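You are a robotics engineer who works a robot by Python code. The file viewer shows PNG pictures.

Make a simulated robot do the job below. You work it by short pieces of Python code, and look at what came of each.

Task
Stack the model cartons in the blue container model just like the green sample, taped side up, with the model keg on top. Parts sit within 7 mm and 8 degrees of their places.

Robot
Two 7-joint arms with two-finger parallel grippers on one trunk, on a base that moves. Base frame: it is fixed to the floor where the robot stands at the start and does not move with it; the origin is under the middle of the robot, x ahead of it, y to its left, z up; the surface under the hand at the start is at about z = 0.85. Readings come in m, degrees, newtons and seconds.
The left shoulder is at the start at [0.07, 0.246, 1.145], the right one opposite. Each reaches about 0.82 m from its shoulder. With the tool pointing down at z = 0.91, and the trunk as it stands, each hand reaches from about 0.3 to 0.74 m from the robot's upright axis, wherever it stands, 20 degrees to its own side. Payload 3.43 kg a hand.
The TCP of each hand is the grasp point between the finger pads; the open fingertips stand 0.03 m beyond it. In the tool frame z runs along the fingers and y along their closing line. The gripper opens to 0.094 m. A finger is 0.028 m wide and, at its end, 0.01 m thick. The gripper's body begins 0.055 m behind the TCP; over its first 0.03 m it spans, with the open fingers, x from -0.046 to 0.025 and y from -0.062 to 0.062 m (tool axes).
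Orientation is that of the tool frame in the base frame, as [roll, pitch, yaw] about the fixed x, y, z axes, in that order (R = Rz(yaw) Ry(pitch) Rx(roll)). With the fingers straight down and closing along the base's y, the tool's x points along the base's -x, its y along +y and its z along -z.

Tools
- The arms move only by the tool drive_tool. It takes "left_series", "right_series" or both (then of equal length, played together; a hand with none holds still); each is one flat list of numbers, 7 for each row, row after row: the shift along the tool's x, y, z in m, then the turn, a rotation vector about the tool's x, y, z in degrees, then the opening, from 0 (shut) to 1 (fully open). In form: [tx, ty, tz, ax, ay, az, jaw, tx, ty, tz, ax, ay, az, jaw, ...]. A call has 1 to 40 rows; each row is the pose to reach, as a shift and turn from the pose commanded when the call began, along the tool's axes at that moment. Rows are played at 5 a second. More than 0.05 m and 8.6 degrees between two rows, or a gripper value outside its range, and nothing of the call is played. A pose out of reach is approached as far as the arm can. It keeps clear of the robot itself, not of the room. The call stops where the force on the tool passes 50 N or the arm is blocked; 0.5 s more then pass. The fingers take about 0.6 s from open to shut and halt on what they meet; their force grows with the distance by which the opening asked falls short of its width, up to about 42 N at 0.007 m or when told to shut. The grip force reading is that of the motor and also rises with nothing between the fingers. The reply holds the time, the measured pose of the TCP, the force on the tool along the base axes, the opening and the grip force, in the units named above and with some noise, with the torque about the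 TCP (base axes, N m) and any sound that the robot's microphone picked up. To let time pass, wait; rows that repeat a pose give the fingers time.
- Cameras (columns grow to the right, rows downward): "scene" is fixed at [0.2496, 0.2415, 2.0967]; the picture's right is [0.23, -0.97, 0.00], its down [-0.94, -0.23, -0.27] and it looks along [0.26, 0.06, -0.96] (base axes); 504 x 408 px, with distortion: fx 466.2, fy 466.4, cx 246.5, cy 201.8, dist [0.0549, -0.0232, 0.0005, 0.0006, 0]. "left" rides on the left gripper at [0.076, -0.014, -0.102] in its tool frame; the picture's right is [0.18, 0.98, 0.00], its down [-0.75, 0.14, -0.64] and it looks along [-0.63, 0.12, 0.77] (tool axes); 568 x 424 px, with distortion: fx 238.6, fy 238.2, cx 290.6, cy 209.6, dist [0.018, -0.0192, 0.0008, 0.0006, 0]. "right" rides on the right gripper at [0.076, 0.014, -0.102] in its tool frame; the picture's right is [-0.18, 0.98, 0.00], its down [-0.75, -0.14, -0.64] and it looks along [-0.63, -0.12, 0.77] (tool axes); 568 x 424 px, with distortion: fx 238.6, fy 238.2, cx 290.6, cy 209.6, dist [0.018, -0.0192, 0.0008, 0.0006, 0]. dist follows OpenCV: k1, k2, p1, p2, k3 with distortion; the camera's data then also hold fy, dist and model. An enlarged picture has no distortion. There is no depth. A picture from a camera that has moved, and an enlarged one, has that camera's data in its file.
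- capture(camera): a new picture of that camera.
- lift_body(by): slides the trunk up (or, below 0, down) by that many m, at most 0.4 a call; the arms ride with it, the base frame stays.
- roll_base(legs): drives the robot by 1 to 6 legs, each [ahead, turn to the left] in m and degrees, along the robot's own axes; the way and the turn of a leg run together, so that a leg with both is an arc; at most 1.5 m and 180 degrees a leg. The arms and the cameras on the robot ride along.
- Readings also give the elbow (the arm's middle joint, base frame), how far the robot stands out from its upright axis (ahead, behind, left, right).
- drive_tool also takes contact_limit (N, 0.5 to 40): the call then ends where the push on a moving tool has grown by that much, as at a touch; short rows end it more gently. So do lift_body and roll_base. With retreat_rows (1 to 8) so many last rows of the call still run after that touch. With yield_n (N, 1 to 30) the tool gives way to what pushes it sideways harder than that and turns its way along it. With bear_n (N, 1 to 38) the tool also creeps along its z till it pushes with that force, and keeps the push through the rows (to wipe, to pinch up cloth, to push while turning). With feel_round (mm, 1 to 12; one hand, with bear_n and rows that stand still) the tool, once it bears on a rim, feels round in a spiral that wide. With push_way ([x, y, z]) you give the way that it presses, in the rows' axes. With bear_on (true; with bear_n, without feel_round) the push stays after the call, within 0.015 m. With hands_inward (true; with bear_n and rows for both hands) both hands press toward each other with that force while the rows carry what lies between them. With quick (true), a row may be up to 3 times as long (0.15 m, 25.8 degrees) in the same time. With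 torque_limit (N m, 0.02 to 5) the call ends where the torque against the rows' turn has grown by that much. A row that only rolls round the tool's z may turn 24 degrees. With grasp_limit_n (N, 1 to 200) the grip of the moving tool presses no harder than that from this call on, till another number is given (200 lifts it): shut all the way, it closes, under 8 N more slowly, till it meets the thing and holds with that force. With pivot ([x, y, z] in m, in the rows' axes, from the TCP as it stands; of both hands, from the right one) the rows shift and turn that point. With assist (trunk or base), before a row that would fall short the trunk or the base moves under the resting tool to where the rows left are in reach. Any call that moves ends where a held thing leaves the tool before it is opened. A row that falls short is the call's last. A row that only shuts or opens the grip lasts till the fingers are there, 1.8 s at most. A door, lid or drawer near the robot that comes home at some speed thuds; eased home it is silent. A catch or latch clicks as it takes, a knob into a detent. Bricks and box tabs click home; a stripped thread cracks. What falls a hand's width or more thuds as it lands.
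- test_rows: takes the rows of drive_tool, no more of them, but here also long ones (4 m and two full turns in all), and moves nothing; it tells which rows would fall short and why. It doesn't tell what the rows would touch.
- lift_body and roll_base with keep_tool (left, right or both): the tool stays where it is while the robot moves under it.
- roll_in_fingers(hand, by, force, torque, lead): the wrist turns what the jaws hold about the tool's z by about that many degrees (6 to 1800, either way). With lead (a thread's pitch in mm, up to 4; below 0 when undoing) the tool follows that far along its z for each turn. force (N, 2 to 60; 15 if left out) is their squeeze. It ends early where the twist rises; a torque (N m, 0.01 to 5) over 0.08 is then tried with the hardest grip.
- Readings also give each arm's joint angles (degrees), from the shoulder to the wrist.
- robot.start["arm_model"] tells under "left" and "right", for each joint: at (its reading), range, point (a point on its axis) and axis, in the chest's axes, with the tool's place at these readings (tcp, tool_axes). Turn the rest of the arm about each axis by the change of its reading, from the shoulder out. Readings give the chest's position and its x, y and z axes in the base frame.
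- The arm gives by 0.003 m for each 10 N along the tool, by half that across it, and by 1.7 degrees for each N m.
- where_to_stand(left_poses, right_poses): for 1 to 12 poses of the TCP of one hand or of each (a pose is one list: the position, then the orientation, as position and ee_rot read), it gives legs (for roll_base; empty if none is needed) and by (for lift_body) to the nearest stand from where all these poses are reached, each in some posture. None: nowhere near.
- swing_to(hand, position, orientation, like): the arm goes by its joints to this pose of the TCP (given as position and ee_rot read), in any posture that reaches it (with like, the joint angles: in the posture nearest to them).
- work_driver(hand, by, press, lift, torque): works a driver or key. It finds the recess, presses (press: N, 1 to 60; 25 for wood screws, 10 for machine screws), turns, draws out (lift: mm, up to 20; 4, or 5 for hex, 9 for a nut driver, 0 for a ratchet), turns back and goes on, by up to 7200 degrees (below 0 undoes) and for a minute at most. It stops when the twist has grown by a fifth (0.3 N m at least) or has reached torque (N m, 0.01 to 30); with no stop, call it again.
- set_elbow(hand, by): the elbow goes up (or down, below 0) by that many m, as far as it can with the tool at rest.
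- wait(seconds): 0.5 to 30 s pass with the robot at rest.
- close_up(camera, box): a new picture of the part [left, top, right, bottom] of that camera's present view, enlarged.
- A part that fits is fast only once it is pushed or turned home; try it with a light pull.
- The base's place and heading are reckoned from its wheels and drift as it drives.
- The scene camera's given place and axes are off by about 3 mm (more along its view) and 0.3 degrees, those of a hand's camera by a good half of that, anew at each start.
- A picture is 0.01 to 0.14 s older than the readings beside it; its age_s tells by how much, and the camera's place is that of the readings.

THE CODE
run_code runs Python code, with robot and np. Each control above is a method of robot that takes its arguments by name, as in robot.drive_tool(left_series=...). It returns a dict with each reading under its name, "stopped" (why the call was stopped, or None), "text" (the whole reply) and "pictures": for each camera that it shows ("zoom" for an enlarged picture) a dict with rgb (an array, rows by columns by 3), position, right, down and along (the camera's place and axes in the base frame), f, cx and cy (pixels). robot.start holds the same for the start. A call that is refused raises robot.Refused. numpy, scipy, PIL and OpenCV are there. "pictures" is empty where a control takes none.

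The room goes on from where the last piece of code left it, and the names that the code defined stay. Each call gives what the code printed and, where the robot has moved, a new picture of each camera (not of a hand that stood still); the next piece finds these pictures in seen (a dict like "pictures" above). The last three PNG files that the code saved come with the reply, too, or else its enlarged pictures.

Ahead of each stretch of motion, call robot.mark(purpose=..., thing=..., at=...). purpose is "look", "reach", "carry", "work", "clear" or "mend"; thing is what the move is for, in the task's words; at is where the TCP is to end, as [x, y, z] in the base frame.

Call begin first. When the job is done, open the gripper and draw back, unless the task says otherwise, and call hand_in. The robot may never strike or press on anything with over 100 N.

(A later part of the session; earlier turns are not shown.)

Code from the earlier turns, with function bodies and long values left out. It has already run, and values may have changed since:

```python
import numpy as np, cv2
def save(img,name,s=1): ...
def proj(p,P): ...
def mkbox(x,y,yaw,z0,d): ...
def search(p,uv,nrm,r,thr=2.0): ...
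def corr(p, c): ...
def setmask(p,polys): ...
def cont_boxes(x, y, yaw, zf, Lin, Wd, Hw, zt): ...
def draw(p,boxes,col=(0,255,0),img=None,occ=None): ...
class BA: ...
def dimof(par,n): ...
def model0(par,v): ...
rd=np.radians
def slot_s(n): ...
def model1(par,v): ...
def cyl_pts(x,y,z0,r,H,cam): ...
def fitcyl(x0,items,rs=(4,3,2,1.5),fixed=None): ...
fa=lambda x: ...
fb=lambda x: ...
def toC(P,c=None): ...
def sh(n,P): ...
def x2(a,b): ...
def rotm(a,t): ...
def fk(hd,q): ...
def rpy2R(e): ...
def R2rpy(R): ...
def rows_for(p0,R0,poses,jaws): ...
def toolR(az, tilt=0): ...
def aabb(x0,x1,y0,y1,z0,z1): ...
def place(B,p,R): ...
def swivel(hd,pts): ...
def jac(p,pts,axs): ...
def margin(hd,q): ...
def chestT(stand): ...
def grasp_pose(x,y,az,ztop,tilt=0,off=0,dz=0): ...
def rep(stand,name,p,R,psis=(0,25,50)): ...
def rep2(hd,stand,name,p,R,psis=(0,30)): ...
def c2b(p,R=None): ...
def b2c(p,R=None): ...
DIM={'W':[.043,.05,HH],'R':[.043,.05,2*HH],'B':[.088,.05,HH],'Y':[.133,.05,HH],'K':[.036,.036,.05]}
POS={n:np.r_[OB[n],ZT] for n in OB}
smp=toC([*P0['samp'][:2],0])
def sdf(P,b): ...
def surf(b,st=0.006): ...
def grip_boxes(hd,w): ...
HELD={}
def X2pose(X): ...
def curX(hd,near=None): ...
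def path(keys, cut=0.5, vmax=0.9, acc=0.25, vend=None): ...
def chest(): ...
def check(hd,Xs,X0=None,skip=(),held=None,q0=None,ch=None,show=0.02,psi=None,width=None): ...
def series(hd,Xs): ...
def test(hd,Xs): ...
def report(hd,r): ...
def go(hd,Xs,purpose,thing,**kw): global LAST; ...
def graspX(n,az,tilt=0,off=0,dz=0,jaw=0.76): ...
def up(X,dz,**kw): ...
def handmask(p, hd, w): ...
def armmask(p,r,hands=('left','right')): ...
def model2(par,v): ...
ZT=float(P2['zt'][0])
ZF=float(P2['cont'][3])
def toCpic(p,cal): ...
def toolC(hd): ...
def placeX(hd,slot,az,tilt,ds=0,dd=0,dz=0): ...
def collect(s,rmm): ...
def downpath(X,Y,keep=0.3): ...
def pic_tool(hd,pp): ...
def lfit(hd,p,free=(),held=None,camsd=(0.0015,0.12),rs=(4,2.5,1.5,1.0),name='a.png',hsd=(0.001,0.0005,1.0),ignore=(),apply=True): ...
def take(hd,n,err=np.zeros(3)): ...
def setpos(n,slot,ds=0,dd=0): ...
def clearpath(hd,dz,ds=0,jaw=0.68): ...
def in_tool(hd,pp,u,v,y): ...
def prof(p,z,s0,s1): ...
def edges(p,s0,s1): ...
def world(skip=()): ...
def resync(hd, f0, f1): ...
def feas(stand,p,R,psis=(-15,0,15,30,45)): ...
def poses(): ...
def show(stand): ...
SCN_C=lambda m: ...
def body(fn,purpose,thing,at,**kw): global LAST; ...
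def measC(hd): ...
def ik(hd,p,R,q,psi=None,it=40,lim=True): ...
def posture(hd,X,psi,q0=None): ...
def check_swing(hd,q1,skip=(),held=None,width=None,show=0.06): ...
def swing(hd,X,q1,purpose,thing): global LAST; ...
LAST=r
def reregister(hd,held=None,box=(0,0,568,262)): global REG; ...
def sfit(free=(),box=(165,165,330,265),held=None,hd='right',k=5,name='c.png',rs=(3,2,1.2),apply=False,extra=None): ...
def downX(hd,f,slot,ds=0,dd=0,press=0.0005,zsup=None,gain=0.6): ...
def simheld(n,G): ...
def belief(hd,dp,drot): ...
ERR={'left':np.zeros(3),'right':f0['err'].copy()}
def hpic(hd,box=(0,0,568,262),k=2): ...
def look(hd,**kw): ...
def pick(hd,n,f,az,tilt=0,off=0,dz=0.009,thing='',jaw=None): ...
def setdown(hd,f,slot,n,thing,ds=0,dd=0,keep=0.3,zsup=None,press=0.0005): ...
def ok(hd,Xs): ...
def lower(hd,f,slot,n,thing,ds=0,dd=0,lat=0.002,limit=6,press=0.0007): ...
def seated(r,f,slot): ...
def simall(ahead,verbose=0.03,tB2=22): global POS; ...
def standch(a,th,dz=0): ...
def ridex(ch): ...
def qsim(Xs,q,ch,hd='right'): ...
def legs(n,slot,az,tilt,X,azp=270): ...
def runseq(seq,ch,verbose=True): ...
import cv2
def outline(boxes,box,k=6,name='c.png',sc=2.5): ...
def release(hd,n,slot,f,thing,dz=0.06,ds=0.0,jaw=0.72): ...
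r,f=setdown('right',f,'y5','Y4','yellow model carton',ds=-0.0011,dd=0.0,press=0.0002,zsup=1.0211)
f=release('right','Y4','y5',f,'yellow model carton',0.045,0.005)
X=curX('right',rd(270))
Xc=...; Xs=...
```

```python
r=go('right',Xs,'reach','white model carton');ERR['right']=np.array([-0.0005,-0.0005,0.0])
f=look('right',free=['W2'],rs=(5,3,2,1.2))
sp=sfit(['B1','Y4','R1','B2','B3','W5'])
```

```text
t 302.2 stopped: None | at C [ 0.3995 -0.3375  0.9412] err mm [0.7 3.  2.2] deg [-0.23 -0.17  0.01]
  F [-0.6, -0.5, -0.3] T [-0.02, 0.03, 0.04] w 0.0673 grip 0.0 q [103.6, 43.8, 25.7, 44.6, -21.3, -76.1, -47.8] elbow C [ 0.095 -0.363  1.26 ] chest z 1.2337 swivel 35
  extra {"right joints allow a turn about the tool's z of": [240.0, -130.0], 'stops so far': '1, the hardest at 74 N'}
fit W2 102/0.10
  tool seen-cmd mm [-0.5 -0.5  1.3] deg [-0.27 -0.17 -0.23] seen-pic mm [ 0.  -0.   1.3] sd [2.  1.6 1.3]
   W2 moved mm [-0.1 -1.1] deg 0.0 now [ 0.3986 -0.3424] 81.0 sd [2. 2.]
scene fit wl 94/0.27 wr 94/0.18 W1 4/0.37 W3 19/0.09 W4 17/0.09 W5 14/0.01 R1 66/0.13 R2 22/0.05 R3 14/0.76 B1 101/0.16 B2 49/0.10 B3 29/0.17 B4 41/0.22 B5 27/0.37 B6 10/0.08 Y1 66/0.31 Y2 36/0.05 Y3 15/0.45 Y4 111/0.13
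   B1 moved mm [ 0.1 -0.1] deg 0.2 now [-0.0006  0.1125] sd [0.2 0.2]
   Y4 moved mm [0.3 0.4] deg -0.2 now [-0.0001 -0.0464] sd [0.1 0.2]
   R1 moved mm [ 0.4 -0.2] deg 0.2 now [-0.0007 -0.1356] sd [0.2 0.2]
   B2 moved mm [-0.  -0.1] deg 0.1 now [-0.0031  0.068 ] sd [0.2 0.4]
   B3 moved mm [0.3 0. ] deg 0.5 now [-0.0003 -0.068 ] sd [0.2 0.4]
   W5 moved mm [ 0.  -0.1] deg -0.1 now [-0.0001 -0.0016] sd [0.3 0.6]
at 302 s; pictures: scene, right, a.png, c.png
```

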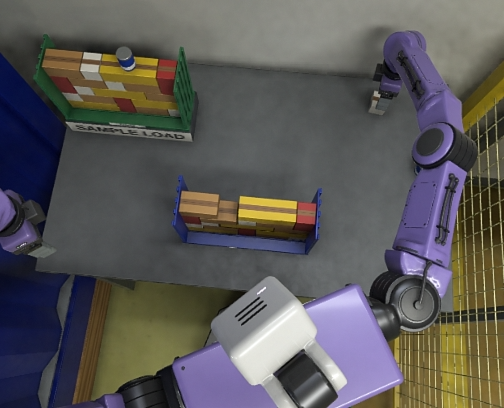

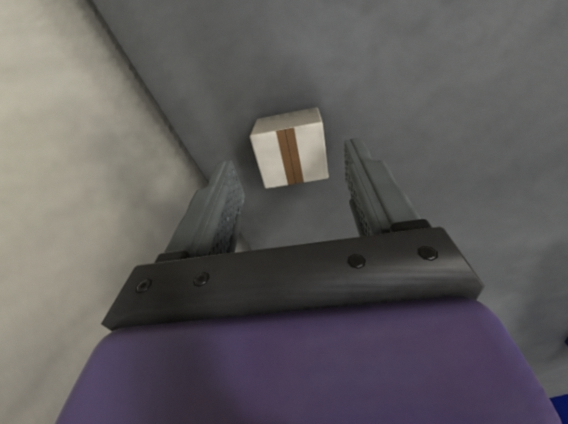

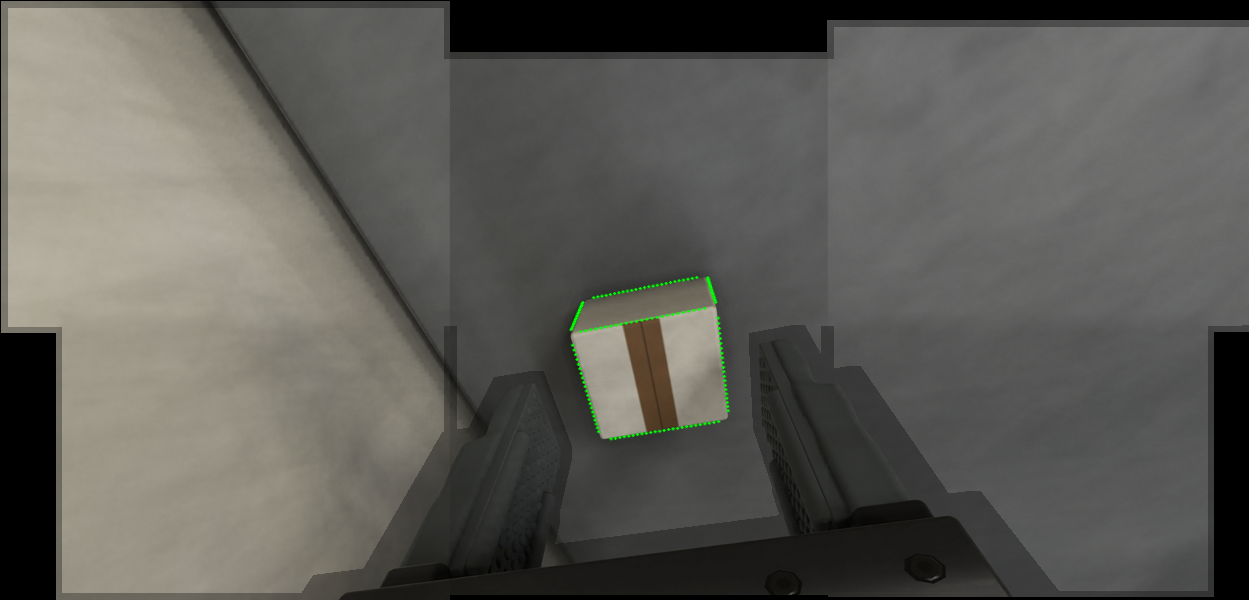

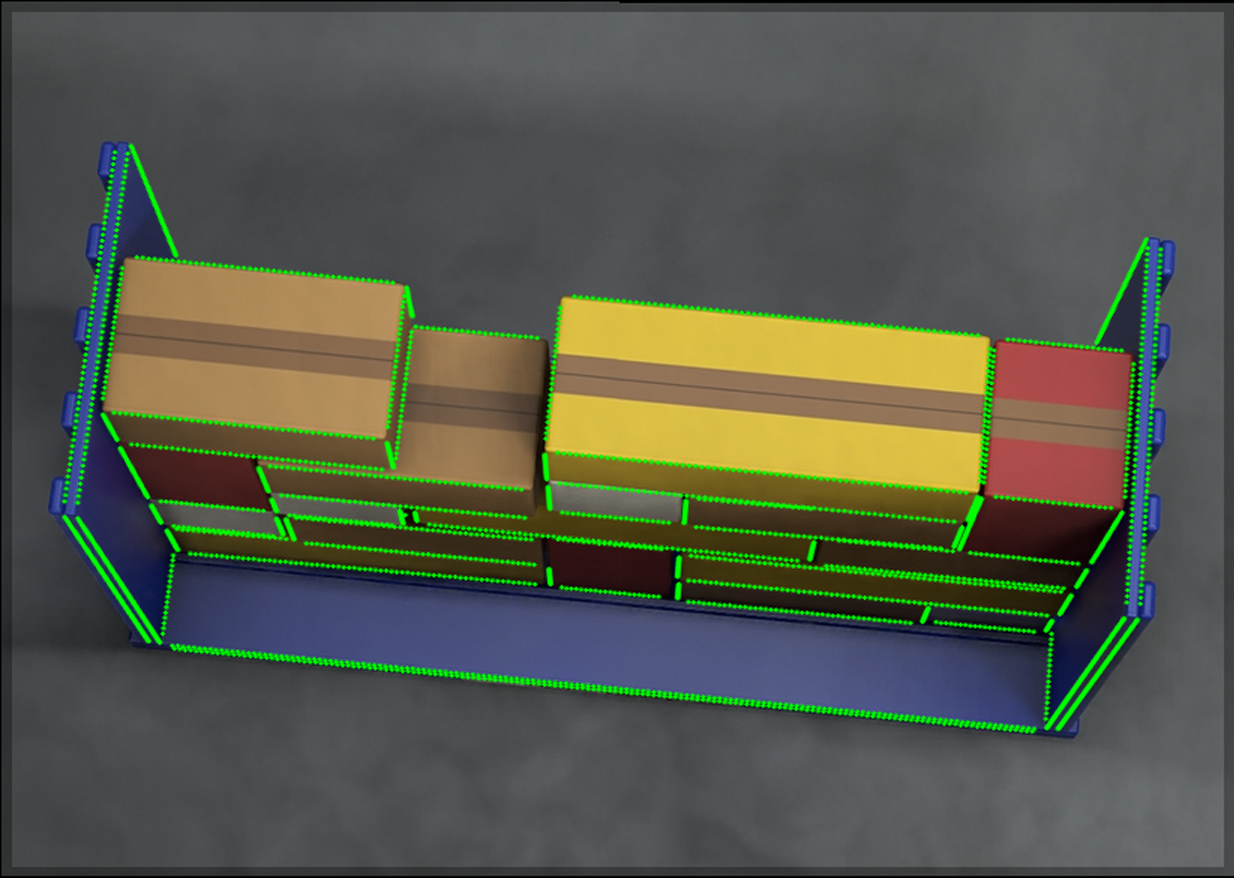

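```python
POS['Y4'][1]=-0.0465
t5=-3
f=pick('right','W2',f,rd(261),rd(t5),0.0,0.0095,'white model carton')
hb=HELD['right'];X0=curX('right',rd(261));PL=placeX('right','w5',rd(270),rd(t5),ds=-0.0007);Hv=up(PL,0.0505,s=PL[1]-0.0025)
Xc=path([X0,up(X0,0.09,d=X0[0]-0.03,s=X0[1]+0.03),np.r_[0.14,0.0,1.15,rd(268),rd(t5),0],up(Hv,0.025),Hv],cut=[0.06,0.1,0.025],vend=0.1)
check('right',Xc,X0,held=hb,width=.05,show=0.05);ok('right',Xc)
print(hb,PL)
```

```text
t 306.1 stopped: None | at C [ 0.4011 -0.3396  0.8996] err mm [1.9 1.5 1.9] deg [-0.23 -0.17 -0.03]
  F [-0.2, 0.2, -0.1] T [0.02, 0.01, 0.01] w 0.0492 grip 20.4 q [94.7, 41.4, 27.9, 37.5, -18.5, -73.7, -51.3] elbow C [ 0.097 -0.351  1.223] chest z 1.2337 swivel 32
  extra {'left_mean force': [0.02, 0.03, -0.14], 'right_mean force': [0.12, 0.01, -0.02], "right joints allow a turn about the tool's z of": [240.0, -130.0], 'stops so far': '1, the hardest at 74 N'}
fit held 62/0.09
  tool seen-cmd mm [-0.5 -0.5  1.3] deg [-0.13 -0.13 -0.16] seen-pic mm [ 0. -0.  0.] sd [2. 2. 2.]
   held delta mm [-1.   0.2 -0.4] deg [-0.01  0.46  0.04] | centre [ 0.399  -0.3415] underside 0.8494 yaw -99.08 up [-0.19 -0.32]
 rows 22 ik err 0.0000 joint margins [ 16  29 104  33 134  86 120] end q [152   6  43 111 -10 -68  12]
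  close: held/table -1.9@0, held/Y4 10.5@21, held/B1 11.9@21, tip/table 17.3@0, tip/Y4 31.7@21, tip/B1 33.0@21, body/back 43.4@0, fore/back 44.2@0, fin/table 47.2@0, wrist/back 49.2@0
(array([-0.0018, -0.0002,  0.0297]), array([[ 0.9982, -0.0007,  0.0603],
       [-0.0007, -1.    , -0.0002],
       [ 0.0603,  0.0001, -0.9982]]), array([0.0215, 0.025 , 0.0199])) [-0.0002  0.0441  1.0705  4.7124 -0.0524  0.    ]
at 306 s; pictures: scene, right, b.png
```

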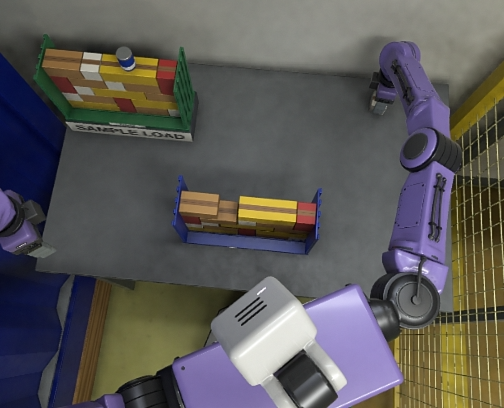

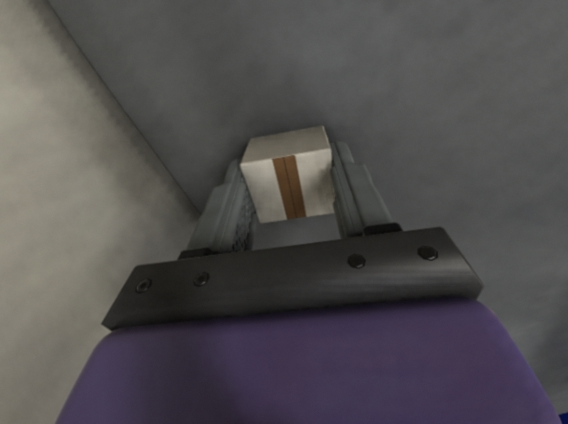

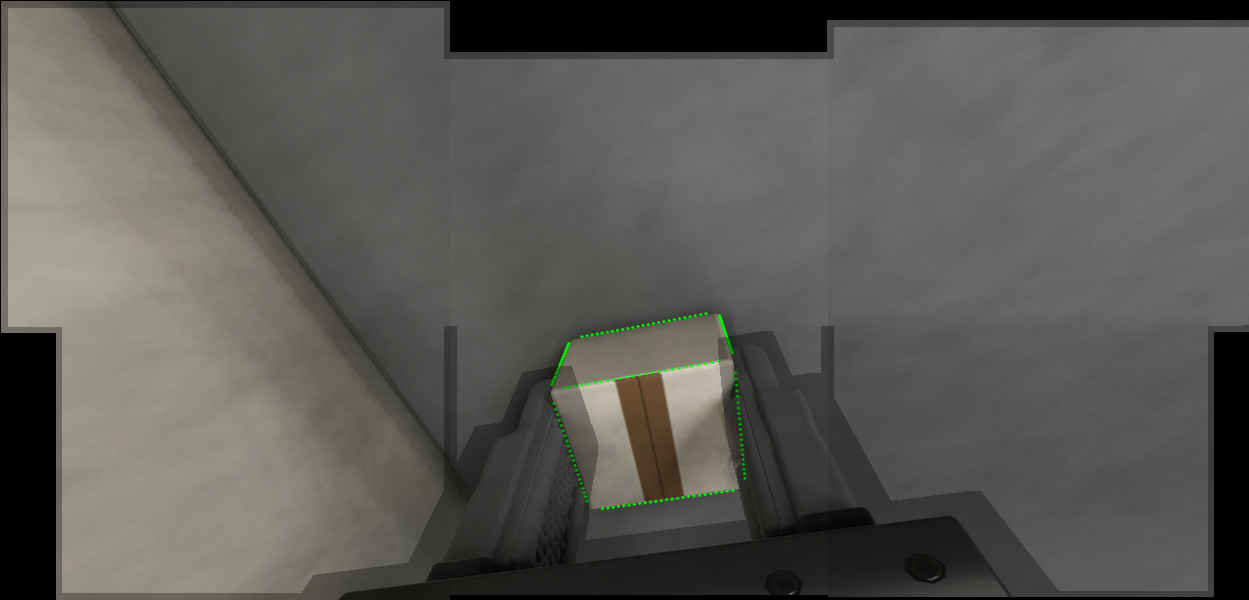

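```python
r=go('right',Xc,'carry','white model carton');ERR['right']=np.array([0.0005,0.0028,-0.0005])
f=look('right',held='W2',rs=(4,3,2,1.5,1))
outline([f['box'],mkbox(*POS['Y4'],DIM['Y']),mkbox(*POS['B1'],DIM['B'])],(185,175,270,235),sc=2.2)
```

```text
t 310.7 stopped: None | at C [0.0016 0.0456 1.1221] err mm [1.7 4.  1.1] deg [-0.2  -0.1  -0.51]
  F [-0.2, 0.2, -0.8] T [0.04, 0.02, 0.01] w 0.0491 grip 20.4 q [150.6, 6.4, 44.2, 109.7, -11.2, -69.5, 14.3] elbow C [-0.042 -0.234  1.474] chest z 1.2337 swivel 25
  extra {"right joints allow a turn about the tool's z of": [110.0, -260.0], 'stops so far': '1, the hardest at 74 N'}
fit wl 5/0.01 fl 34/0.19 B1 10/0.20 B2 4/0.19 Y4 59/0.05 held 62/0.06
  tool seen-cmd mm [ 0.1  2.8 -2. ] deg [-0.15 -0.08 -0.5 ] seen-pic mm [-0.4 -0.  -1.5] sd [0.3 0.5 0.7]
   held delta mm [-0.1 -0.   0. ] deg [-0.01  0.22  0.04] | centre [0.0001 0.0446] underside 1.0693 yaw -90.42 up [-0.06 -0.52]
at 311 s; pictures: scene, right, a.png, c.png
```

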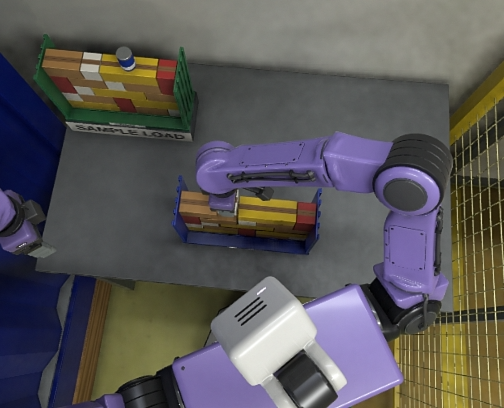

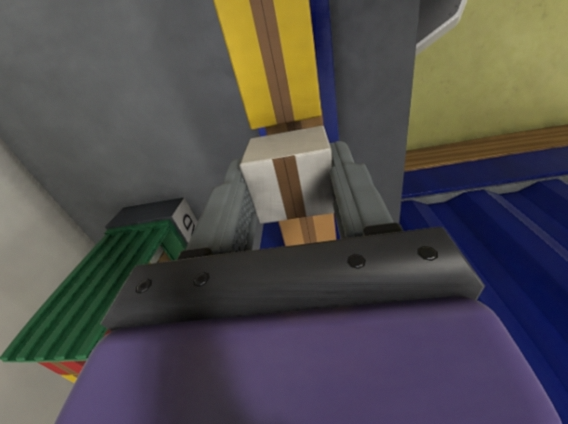

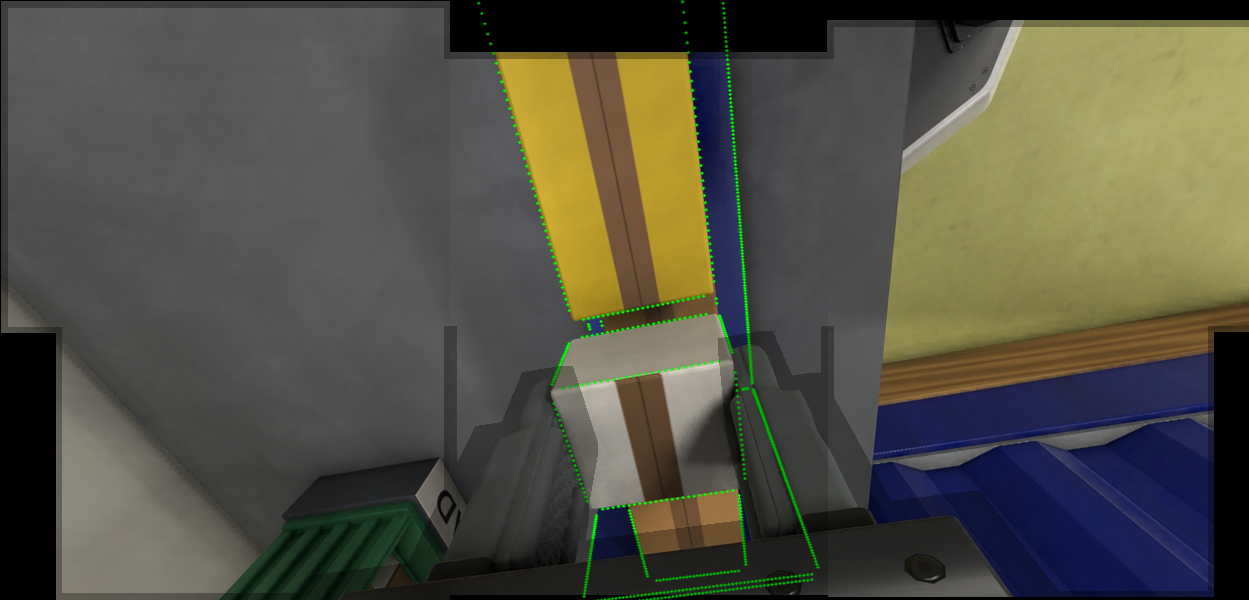

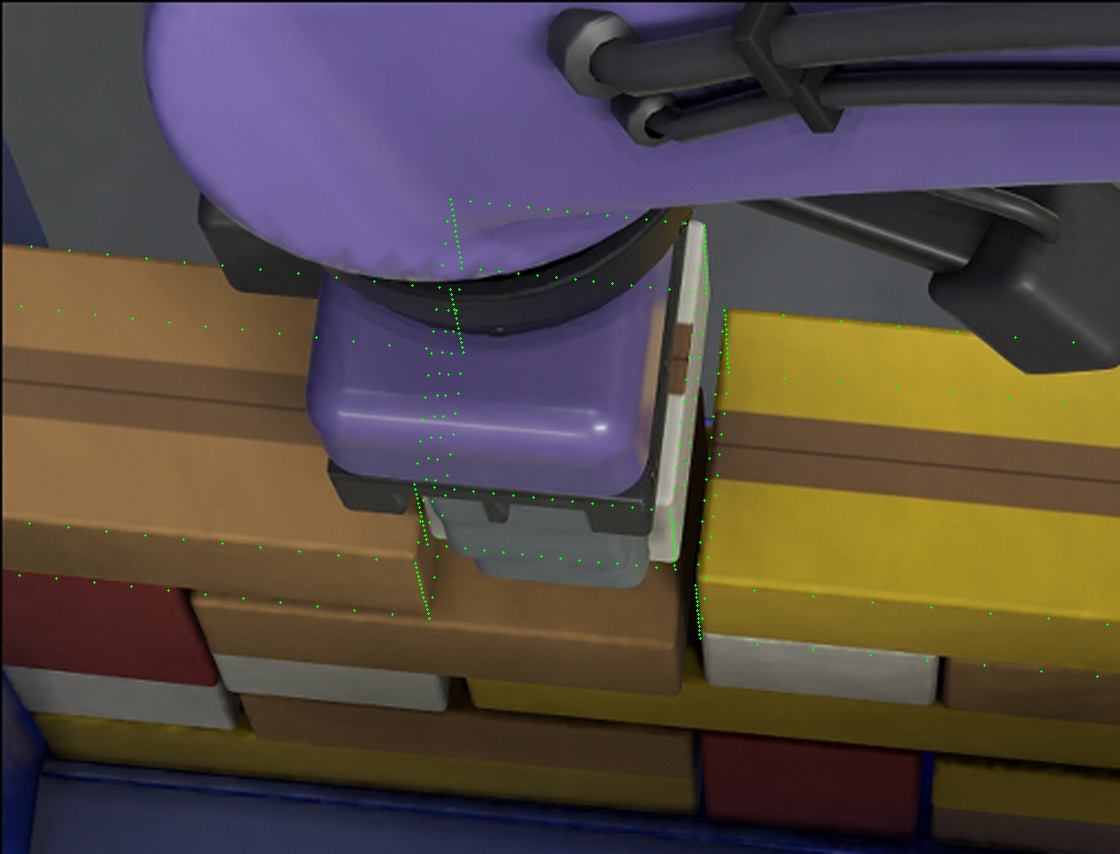

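```python
r,f=lower('right',f,'w5','W2','white model carton',ds=-0.0005,dd=0.0,press=0.0006)
print(r['stopped'],f['box'][0])
seated(r,f,'w5');print('seated')
```

```text
shift mm [ -0.1   0.1 -49.1] turn [ 0.25 -0.31]
t 313.8 stopped: None | at C [0.0017 0.0451 1.0719] err mm [2.  3.4 0. ] deg [ 0.11 -0.2  -0.36]
  F [0.4, 1.0, -0.1] T [0.02, 0.02, 0.0] w 0.0491 grip 20.0 q [146.2, 3.3, 41.7, 111.1, -16.6, -61.0, 12.9] elbow C [-0.034 -0.209  1.461] chest z 1.2337 swivel 24
  extra {'left_mean force': [-0.61, 0.14, -0.03], 'right_mean force': [-0.49, 0.03, -0.37], "right joints allow a turn about the tool's z of": [100.0, -260.0], 'stops so far': '1, the hardest at 74 N'}
fit wl 3/0.07 fl 28/0.22 B1 19/0.15 Y4 55/0.04 held 30/0.04
  tool seen-cmd mm [ 0.3  2.8 -1.6] deg [ 0.04 -0.14 -0.23] seen-pic mm [0.2 0.1 0.4] sd [0.2 0.4 0.6]
   held delta mm [-0.   0.   0.1] deg [-0.06  0.3  -0.06] | centre [0.0003 0.0447] underside 1.0207 yaw -89.96 up [-0.06 -0.69]
None [0.0003 0.0447 1.0406]
seated
at 314 s; pictures: scene, right, a.png
```

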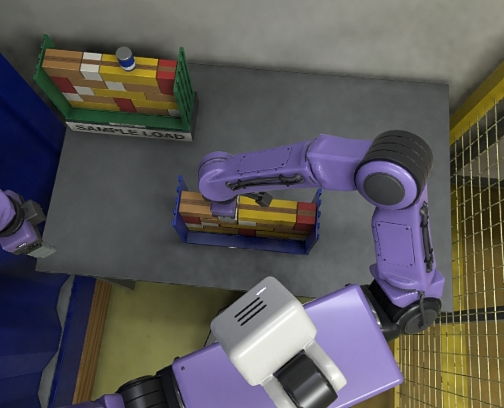

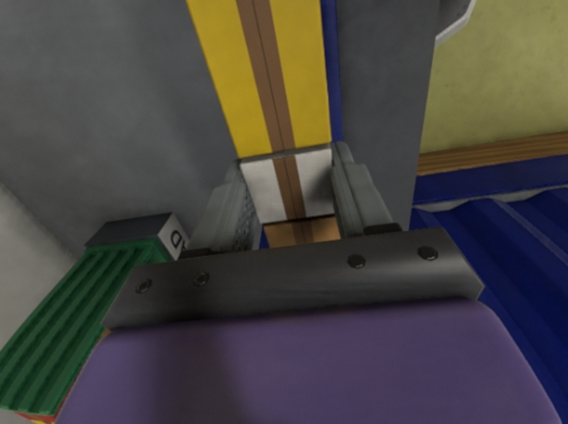

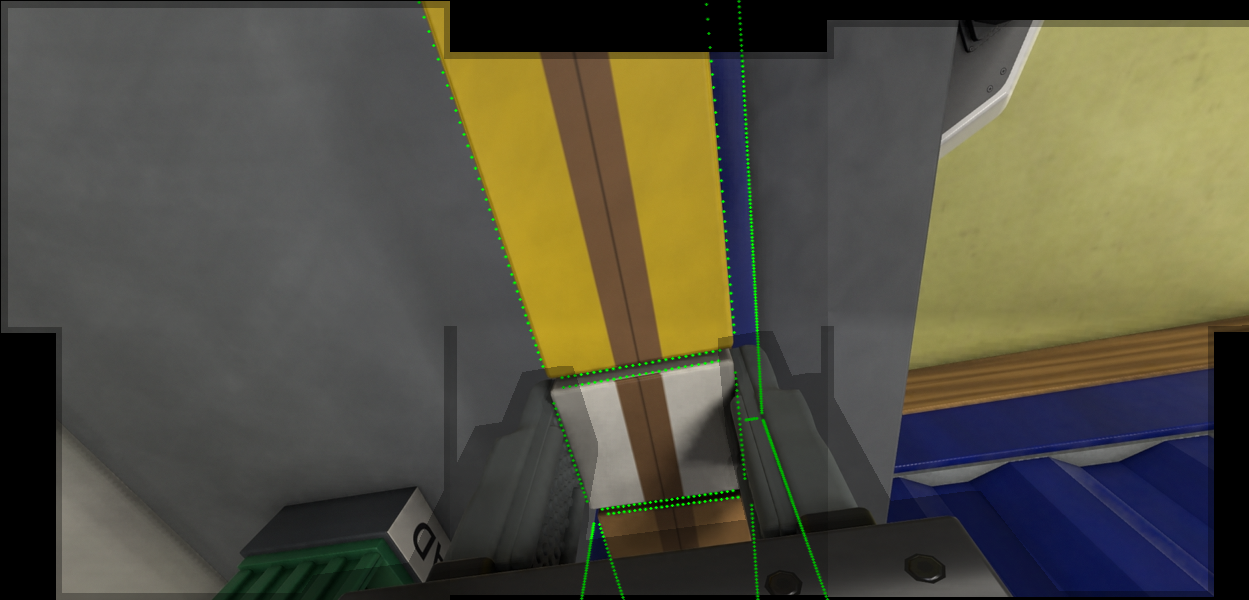

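```python
f=release('right','W2','w5',f,'white model carton',0.045,0.0)
print(DIM,POS['K'],smp)
z2=robot.close_up(camera='scene',box=[100,35,150,85])['pictures']['zoom']['rgb']
z3=robot.close_up(camera='scene',box=[400,145,450,195])['pictures']['zoom']['rgb']
save(z2,'a.png',1.5);save(z3,'c.png',1.5)
```

```text
t 315.7 stopped: None | at C [0.0021 0.045  1.1161] err mm [ 2.3  3.3 -0.8] deg [ 0.11 -0.2  -0.26]
  F [0.8, -0.7, -1.1] T [-0.01, 0.02, 0.01] w 0.0678 grip 0.1 q [149.9, 6.4, 44.1, 109.8, -12.1, -68.9, 13.9] elbow C [-0.042 -0.234  1.478] chest z 1.2342 swivel 25
  extra {"right joints allow a turn about the tool's z of": [110.0, -260.0], 'stops so far': '1, the hardest at 74 N'}
fit wl 23/0.05 fl 40/0.19 W2 60/0.13 B1 50/0.13 Y4 59/0.06
  tool seen-cmd mm [ 0.5  3.  -2.3] deg [ 0.07 -0.15 -0.18] seen-pic mm [ 0.2  0.2 -0.7] sd [0.2 0.4 0.5]
   W2 moved mm [-0.1 -0.6] deg 0.3 now [0.0001 0.0441] 90.3 sd [0.2 0.2]
{'W': [0.043, 0.05, 0.0398], 'R': [0.043, 0.05, 0.0796], 'B': [0.088, 0.05, 0.0398], 'Y': [0.133, 0.05, 0.0398], 'K': [0.036, 0.036, 0.05]} [ 0.2083 -0.4669  0.      0.8497] [ 0.3007  0.3549 -0.8606]
at 316 s; pictures: scene, right, b.png, a.png, c.png
```

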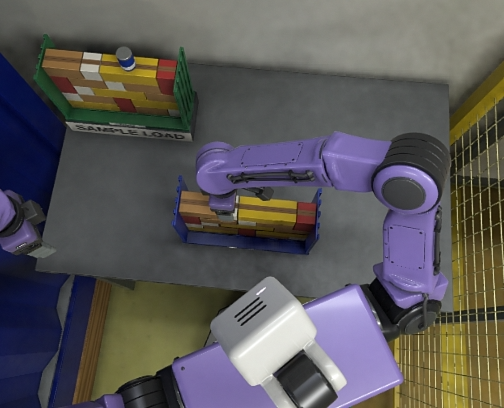

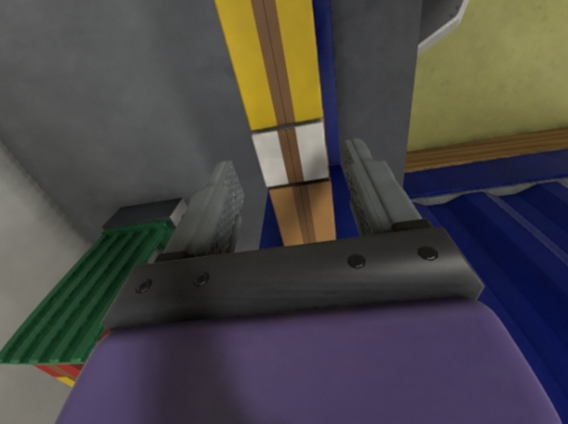

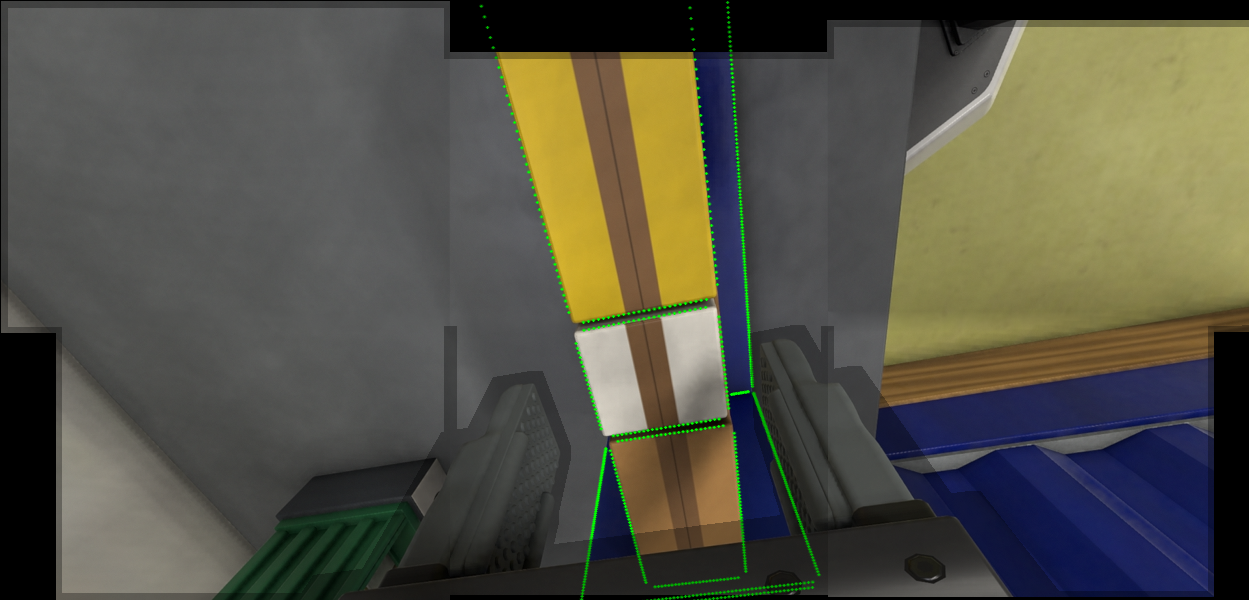

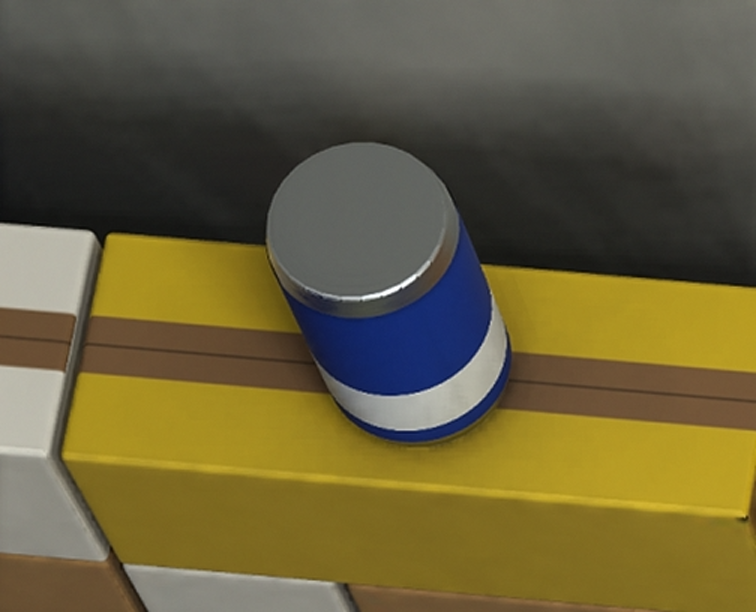

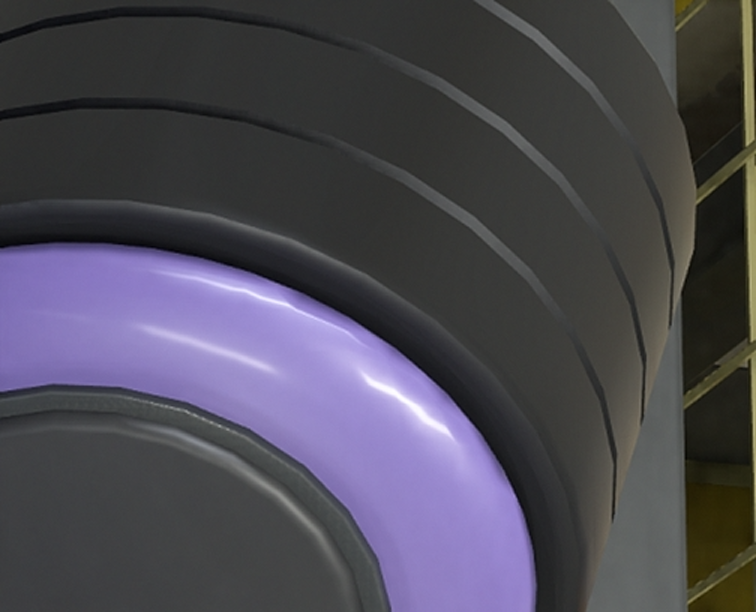

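```python
X=curX('right',rd(270));ch=chest();q0=np.array(LAST['right_joint angles'])
def kegplan(az,tilt,azp,s0=-0.045):
    G=np.r_[grasp_pose(*POS['K'][:2],rd(az),ZT+0.05,rd(tilt),0,0.008)[0],rd(az),rd(tilt),0.62];H=up(G,0.04)
    mid=np.r_[0.17,-0.06,1.11,X[3]*.7+H[3]*.3,X[4]*.6+H[4]*.4,0.7];mid2=np.r_[0.22,-0.36,1.0,X[3]*.15+H[3]*.85,H[4],0.64]
    Xs=path([X,mid,mid2,up(H,0.015),H],cut=[0.09,0.08,0.02],vend=0.1)
    PL=np.r_[grasp_pose(0,s0,rd(azp),ZF+5*0.04+0.05,rd(tilt),0,0.008)[0],rd(azp),rd(tilt),0]
    m1=np.r_[0.22,-0.33,1.02,G[3]*.75+PL[3]*.25,G[4],0];m2=np.r_[0.15,-0.08,1.15,G[3]*.2+PL[3]*.8,G[4],0]
    Hv=up(PL,0.012)
    Xc=path([G,up(G,0.06),m1,m2,up(Hv,0.02),Hv],cut=[0.04,0.08,0.08,0.02],vend=0.1)
    return G,H,Xs,PL,Hv,Xc
res=[]
for az in(170,200,230):
  for tilt in(0,-10,-18,-25):
    for azp in(225,250,270):
        G,H,Xs,PL,Hv,Xc=kegplan(az,tilt,azp)
        q,m1,e1,s1=qsim(np.vstack([Xs,G]),q0,ch);qg=q.copy();q,m2,e2,s2=qsim(np.vstack([Xc,PL,up(PL,0.045)]),q,ch)
        m=np.minimum(m1,m2);res.append((m.min(),az,tilt,azp,m.round().astype(int),round(max(e1,e2),3),round(min(s1,s2),2),q.round().astype(int)))
for r_ in sorted(res,key=lambda x:-x[0])[:30]: print(r_[1:])
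```

```text
(170, -25, 250, array([ 12,  26, 104,  33, 152,  63, 140]), np.float64(0.0), np.float64(-0.44), array([158,   5,  36, 109,  12, -99,  32]))
(170, -25, 270, array([ 12,  27, 104,  30, 152,  64, 144]), np.float64(0.0), np.float64(-0.44), array([158,   5,  41, 111,   3, -98,  19]))
(200, -25, 250, array([ 11,  25, 104,  33, 147,  63, 142]), np.float64(0.0), np.float64(-0.43), array([159,   4,  35, 109,  12, -98,  30]))
(170, -25, 225, array([ 11,  27, 104,  33, 144,  63, 126]), np.float64(0.0), np.float64(-0.44), array([159,   5,  30, 108,  20, -97,  46]))
(200, -25, 270, array([ 11,  26, 104,  30, 147,  65, 154]), np.float64(0.0), np.float64(-0.43), array([159,   5,  40, 111,   4, -97,  18]))
(230, -25, 250, array([ 11,  24, 104,  33, 125,  64, 142]), np.float64(0.0), np.float64(-0.44), array([159,   3,  35, 109,  13, -98,  30]))
(200, -25, 225, array([ 11,  26, 104,  33, 143,  63, 127]), np.float64(0.0), np.float64(-0.43), array([159,   4,  29, 108,  21, -97,  45]))
(230, -25, 270, array([ 10,  25, 104,  30, 125,  66, 155]), np.float64(0.0), np.float64(-0.44), array([160,   4,  39, 111,   4, -97,  17]))
(230, -25, 225, array([ 10,  25, 104,  33, 125,  63, 128]), np.float64(0.0), np.float64(-0.44), array([160,   4,  29, 108,  22, -97,  44]))
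(170, -18, 270, array([  9,  30, 104,  26, 152,  72, 145]), np.float64(0.0), np.float64(-0.45), array([161,  10,  40, 115,  -1, -90,  16]))
(200, -18, 270, array([  9,  30, 104,  26, 139,  72, 156]), np.float64(0.0), np.float64(-0.45), array([161,  10,  40, 115,   0, -90,  16]))
(170, -18, 250, array([  9,  30, 104,  28, 152,  72, 143]), np.float64(0.0), np.float64(-0.45), array([161,   9,  36, 114,   6, -90,  29]))
(230, -18, 270, array([  9,  30, 104,  26, 120,  73, 157]), np.float64(0.0), np.float64(-0.46), array([161,   9,  40, 115,   0, -90,  15]))
(200, -18, 250, array([  8,  29, 104,  28, 139,  72, 143]), np.float64(0.0), np.float64(-0.45), array([162,   8,  36, 114,   7, -90,  29]))
(230, -18, 250, array([  8,  29, 104,  28, 120,  72, 144]), np.float64(0.0), np.float64(-0.46), array([162,   8,  36, 114,   7, -90,  28]))
(170, -18, 225, array([  7,  29, 104,  28, 150,  73, 127]), np.float64(0.0), np.float64(-0.45), array([163,   8,  31, 113,  14, -88,  45]))
(200, -18, 225, array([  7,  29, 104,  28, 139,  72, 128]), np.float64(0.0), np.float64(-0.45), array([163,   8,  31, 113,  15, -88,  44]))
(230, -18, 225, array([  7,  29, 104,  28, 120,  72, 128]), np.float64(0.0), np.float64(-0.46), array([163,   7,  30, 113,  15, -88,  44]))
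(170, -10, 270, array([  7,  31, 104,  21, 146,  81, 146]), np.float64(0.0), np.float64(-0.46), array([163,  16,  40, 120,  -5, -82,  13]))
(200, -10, 270, array([  7,  31, 104,  21, 131,  81, 158]), np.float64(0.0), np.float64(-0.47), array([163,  16,  39, 120,  -5, -82,  13]))
(230, -10, 270, array([  6,  31, 104,  21, 116,  81, 158]), np.float64(0.0), np.float64(-0.49), array([163,  16,  39, 120,  -5, -82,  13]))
(170, -10, 250, array([  5,  31, 104,  22, 146,  82, 145]), np.float64(0.0), np.float64(-0.46), array([165,  13,  36, 119,   1, -81,  27]))
(230, -10, 250, array([  5,  31, 104,  22, 116,  81, 145]), np.float64(0.0), np.float64(-0.49), array([165,  13,  36, 119,   1, -81,  27]))
(200, -10, 250, array([  5,  31, 104,  22, 131,  81, 145]), np.float64(0.0), np.float64(-0.47), array([165,  13,  36, 119,   1, -81,  27]))
(170, 0, 270, array([  4,  31, 104,  15, 135,  92, 146]), np.float64(0.0), np.float64(-0.46), array([166,  23,  38, 126, -11, -72,  10]))
(230, -10, 225, array([  3,  31, 104,  23, 116,  82, 128]), np.float64(0.0), np.float64(-0.49), array([167,  11,  32, 119,   7, -79,  44]))
(170, -10, 225, array([  3,  31, 104,  23, 146,  84, 129]), np.float64(0.0), np.float64(-0.46), array([167,  11,  31, 119,   8, -79,  43]))
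(200, -10, 225, array([  3,  31, 104,  23, 131,  83, 129]), np.float64(0.0), np.float64(-0.47), array([167,  11,  31, 119,   8, -79,  43]))
(200, 0, 270, array([  1,  31, 104,  15, 123,  91, 158]), np.float64(0.0), np.float64(-0.49), array([166,  23,  38, 126, -11, -72,  10]))
(200, 0, 250, array([  1,  31, 104,  15, 123,  93, 147]), np.float64(0.0), np.float64(-0.49), array([169,  20,  35, 126,  -7, -69,  25]))
at 316 s; pictures: none, as the robot has not moved
```

```python
aK,tK=230,-18
G,H,Xs,PL,Hv,Xc=kegplan(aK,tK,270)
q=check('right',Xs,X,show=0.08);ok('right',Xs);q=check('right',path([H,G]),H,q0=q,show=0.06)
hb=simheld('K',G);check('right',Xc,G,q0=q,held=hb,width=0.036,skip=['K'],show=0.06)
```

```text
rows 22 ik err 0.0000 joint margins [ 17  30 103  33 124  86 158] end q [151  54 -21  94 -40 -67  -8]
  close: tip/K 16.9@21, tip/Y4 22.3@4, tip/W2 22.8@3, tip/B1 30.7@0, fin/K 46.0@21, fin/Y4 51.8@4, fin/W2 52.1@4, fin/B1 57.1@1, tip/W5 62.1@4, tip/B2 62.7@3, tip/table 65.1@21, tip/B3 65.4@4, fin/wr 75.3@8, tip/wr 77.2@8
 rows 5 ik err 0.0000 joint margins [ 19  77 126  50 121  97 164] end q [142  57 -16  91 -43 -64  -8]
  close: tip/K 3.8@2, fin/K 9.3@4, tip/table 25.1@4, fin/table 53.2@4, body/K 56.4@4, lump/K 59.4@4
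 rows 22 ik err 0.0000 joint margins [ 10  31 108  27 121  73 158] end q [158   8  39 117  -4 -83  14]
  close: held/table 0.0@0, held/Y4 13.0@21, tip/table 25.1@0, tip/Y4 38.1@21, held/W2 44.2@21, held/R1 45.4@21, held/B3 52.8@21, held/W5 52.8@21, fin/table 53.2@0
at 316 s; pictures: scene
```

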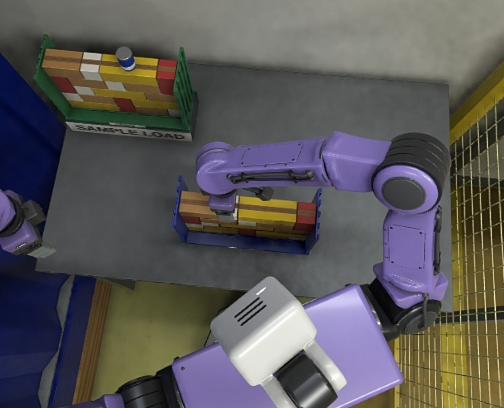

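```python
r=go('right',Xs,'reach','model keg');ERR['right']=np.array([-0.0005,0.0,0.0005])
def kdraw(p,x,name='a.png',sc=1.0):
    im=np.ascontiguousarray(p['rgb']).astype(np.uint8).copy();P,_=cyl_pts(*x,p['position'])
    if sc!=1: im=cv2.resize(im,None,fx=sc,fy=sc,interpolation=cv2.INTER_CUBIC)
    for u,v in (proj(p,P)+.5)*sc-.5: cv2.circle(im,(int(round(u)),int(round(v))),1,(0,255,0),-1)
    save(im,name,1)
p=hpic('right',(190,60,390,260),4)
kdraw(p,(*POS['K'][:2],ZT,0.018,0.05))
sp=sfit(['B1','Y4','W2','R1'])
```

```text
t 320.2 stopped: None | at C [ 0.2131 -0.4595  0.9496] err mm [1.6 3.6 1.9] deg [-0.29  0.12 -0.18]
  F [0.1, -0.4, 0.3] T [-0.01, 0.01, -0.01] w 0.0587 grip 0.0 q [150.6, 52.7, -20.7, 94.9, -39.3, -67.5, -7.9] elbow C [ 0.017 -0.458  1.363] chest z 1.233 swivel 29
  extra {"right joints allow a turn about the tool's z of": [240.0, -180.0], 'stops so far': '1, the hardest at 74 N'}
scene fit wl 94/0.26 wr 94/0.19 W1 4/0.35 W2 41/0.10 W3 19/0.15 W4 17/0.10 W5 14/0.03 R1 63/0.12 R2 22/0.06 R3 14/0.75 B1 85/0.12 B2 41/0.10 B3 44/0.19 B4 41/0.21 B5 23/0.34 B6 10/0.08 Y1 66/0.31 Y2 35/0.04 Y3 15/0.44 Y4 112/0.16
   B1 moved mm [ 0.1 -0.2] deg 0.2 now [-0.0006  0.1124] sd [0.1 0.2]
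   Y4 moved mm [0.2 0.1] deg -0.2 now [-0.0001 -0.0464] sd [0.1 0.2]
   W2 moved mm [0.6 0.3] deg -0.0 now [0.0008 0.0444] sd [0.2 0.2]
   R1 moved mm [ 0.3 -0.2] deg 0.0 now [-0.0008 -0.1356] sd [0.2 0.2]
at 320 s; pictures: scene, right, a.png, c.png
```

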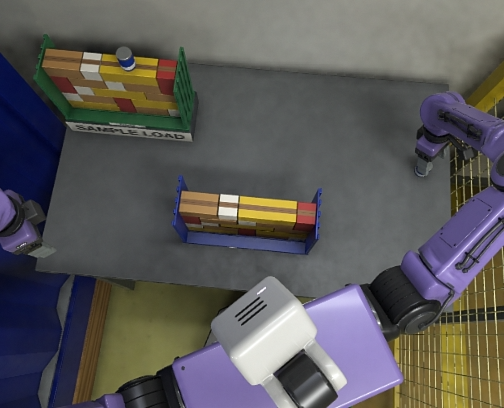

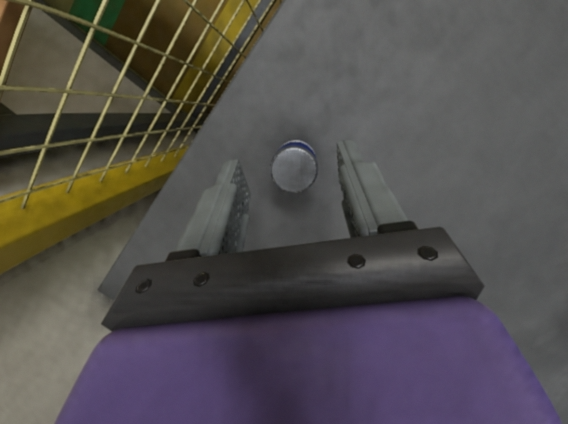

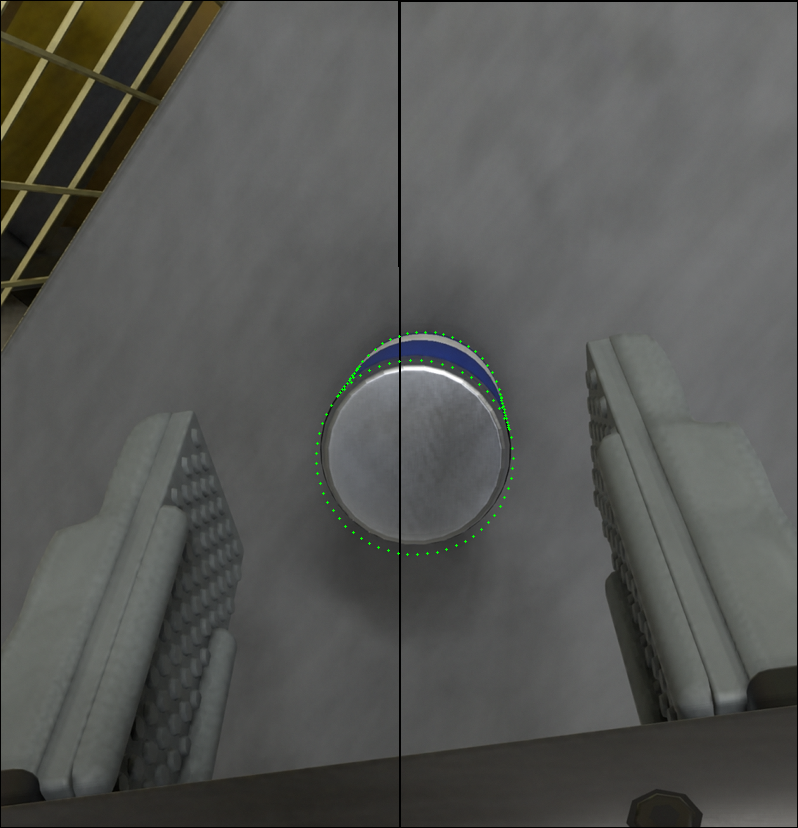

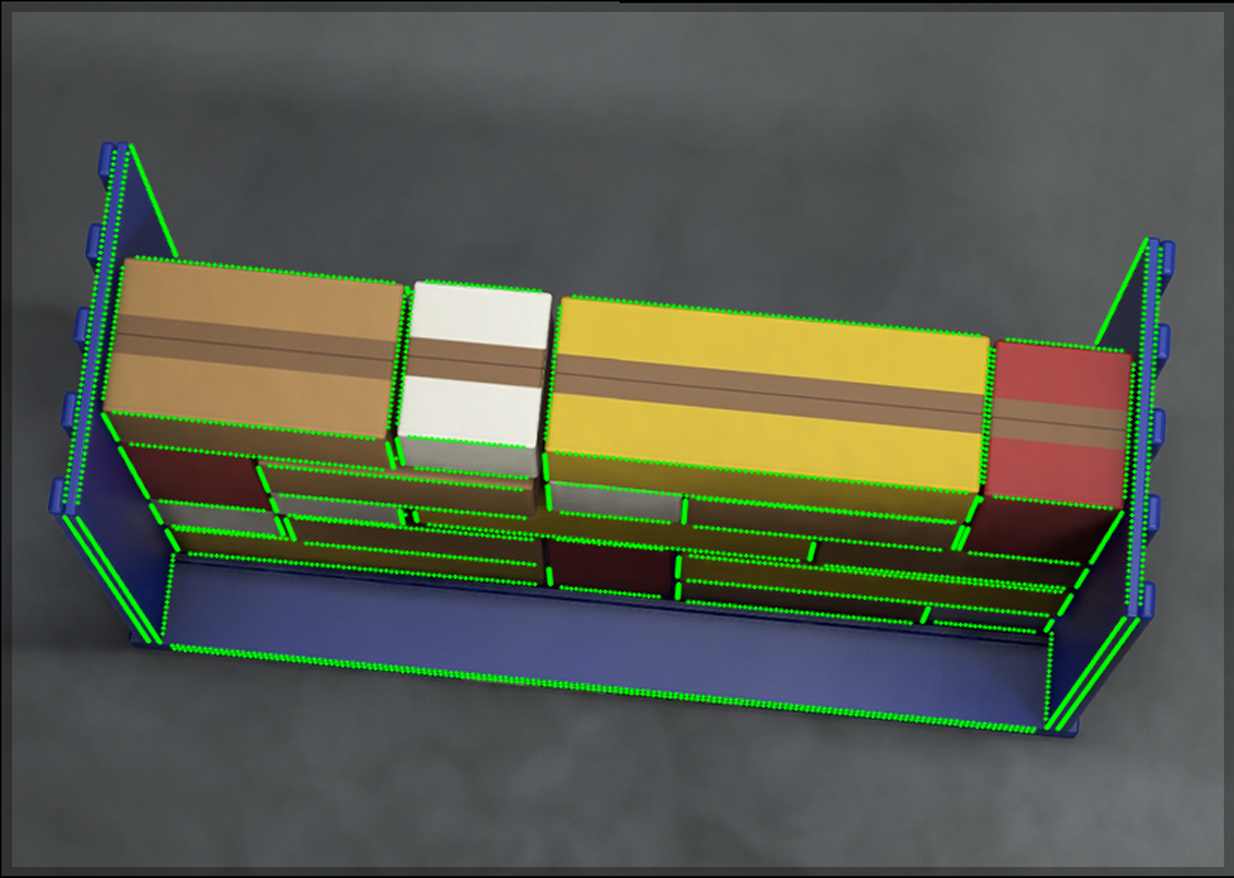

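```python
POS['K'][2]=rd(aK);K0=POS['K'].copy()
f=pick('right','K',dict(err=ERR['right'].copy()),rd(aK),rd(tK),0.0,0.007,'model keg')
print(HELD['right'])
p=hpic('right',(210,60,370,260),3)
kdraw(p,(*K0[:2],ZT,0.0175,0.05),sc=1.5)
```

```text
t 324.5 stopped: None | at C [ 0.2126 -0.4605  0.9095] err mm [0.6 2.5 3.3] deg [-0.29  0.12 -0.18]
  F [0.2, -0.6, -0.1] T [0.03, 0.03, 0.0] w 0.0326 grip 20.2 q [141.5, 56.1, -15.1, 91.6, -43.1, -64.0, -7.2] elbow C [ 0.029 -0.454  1.338] chest z 1.234 swivel 29
  extra {'left_mean force': [0.04, 0.17, -0.06], 'right_mean force': [-0.11, 0.0, 0.1], "right joints allow a turn about the tool's z of": [240.0, -190.0], 'stops so far': '1, the hardest at 74 N'}
(array([-0.0052,  0.    ,  0.032 ]), array([[ 0.9511,  0.    ,  0.309 ],
       [ 0.    , -1.    ,  0.    ],
       [ 0.309 ,  0.    , -0.9511]]), array([0.018, 0.018, 0.025]))
at 325 s; pictures: scene, right, a.png
```

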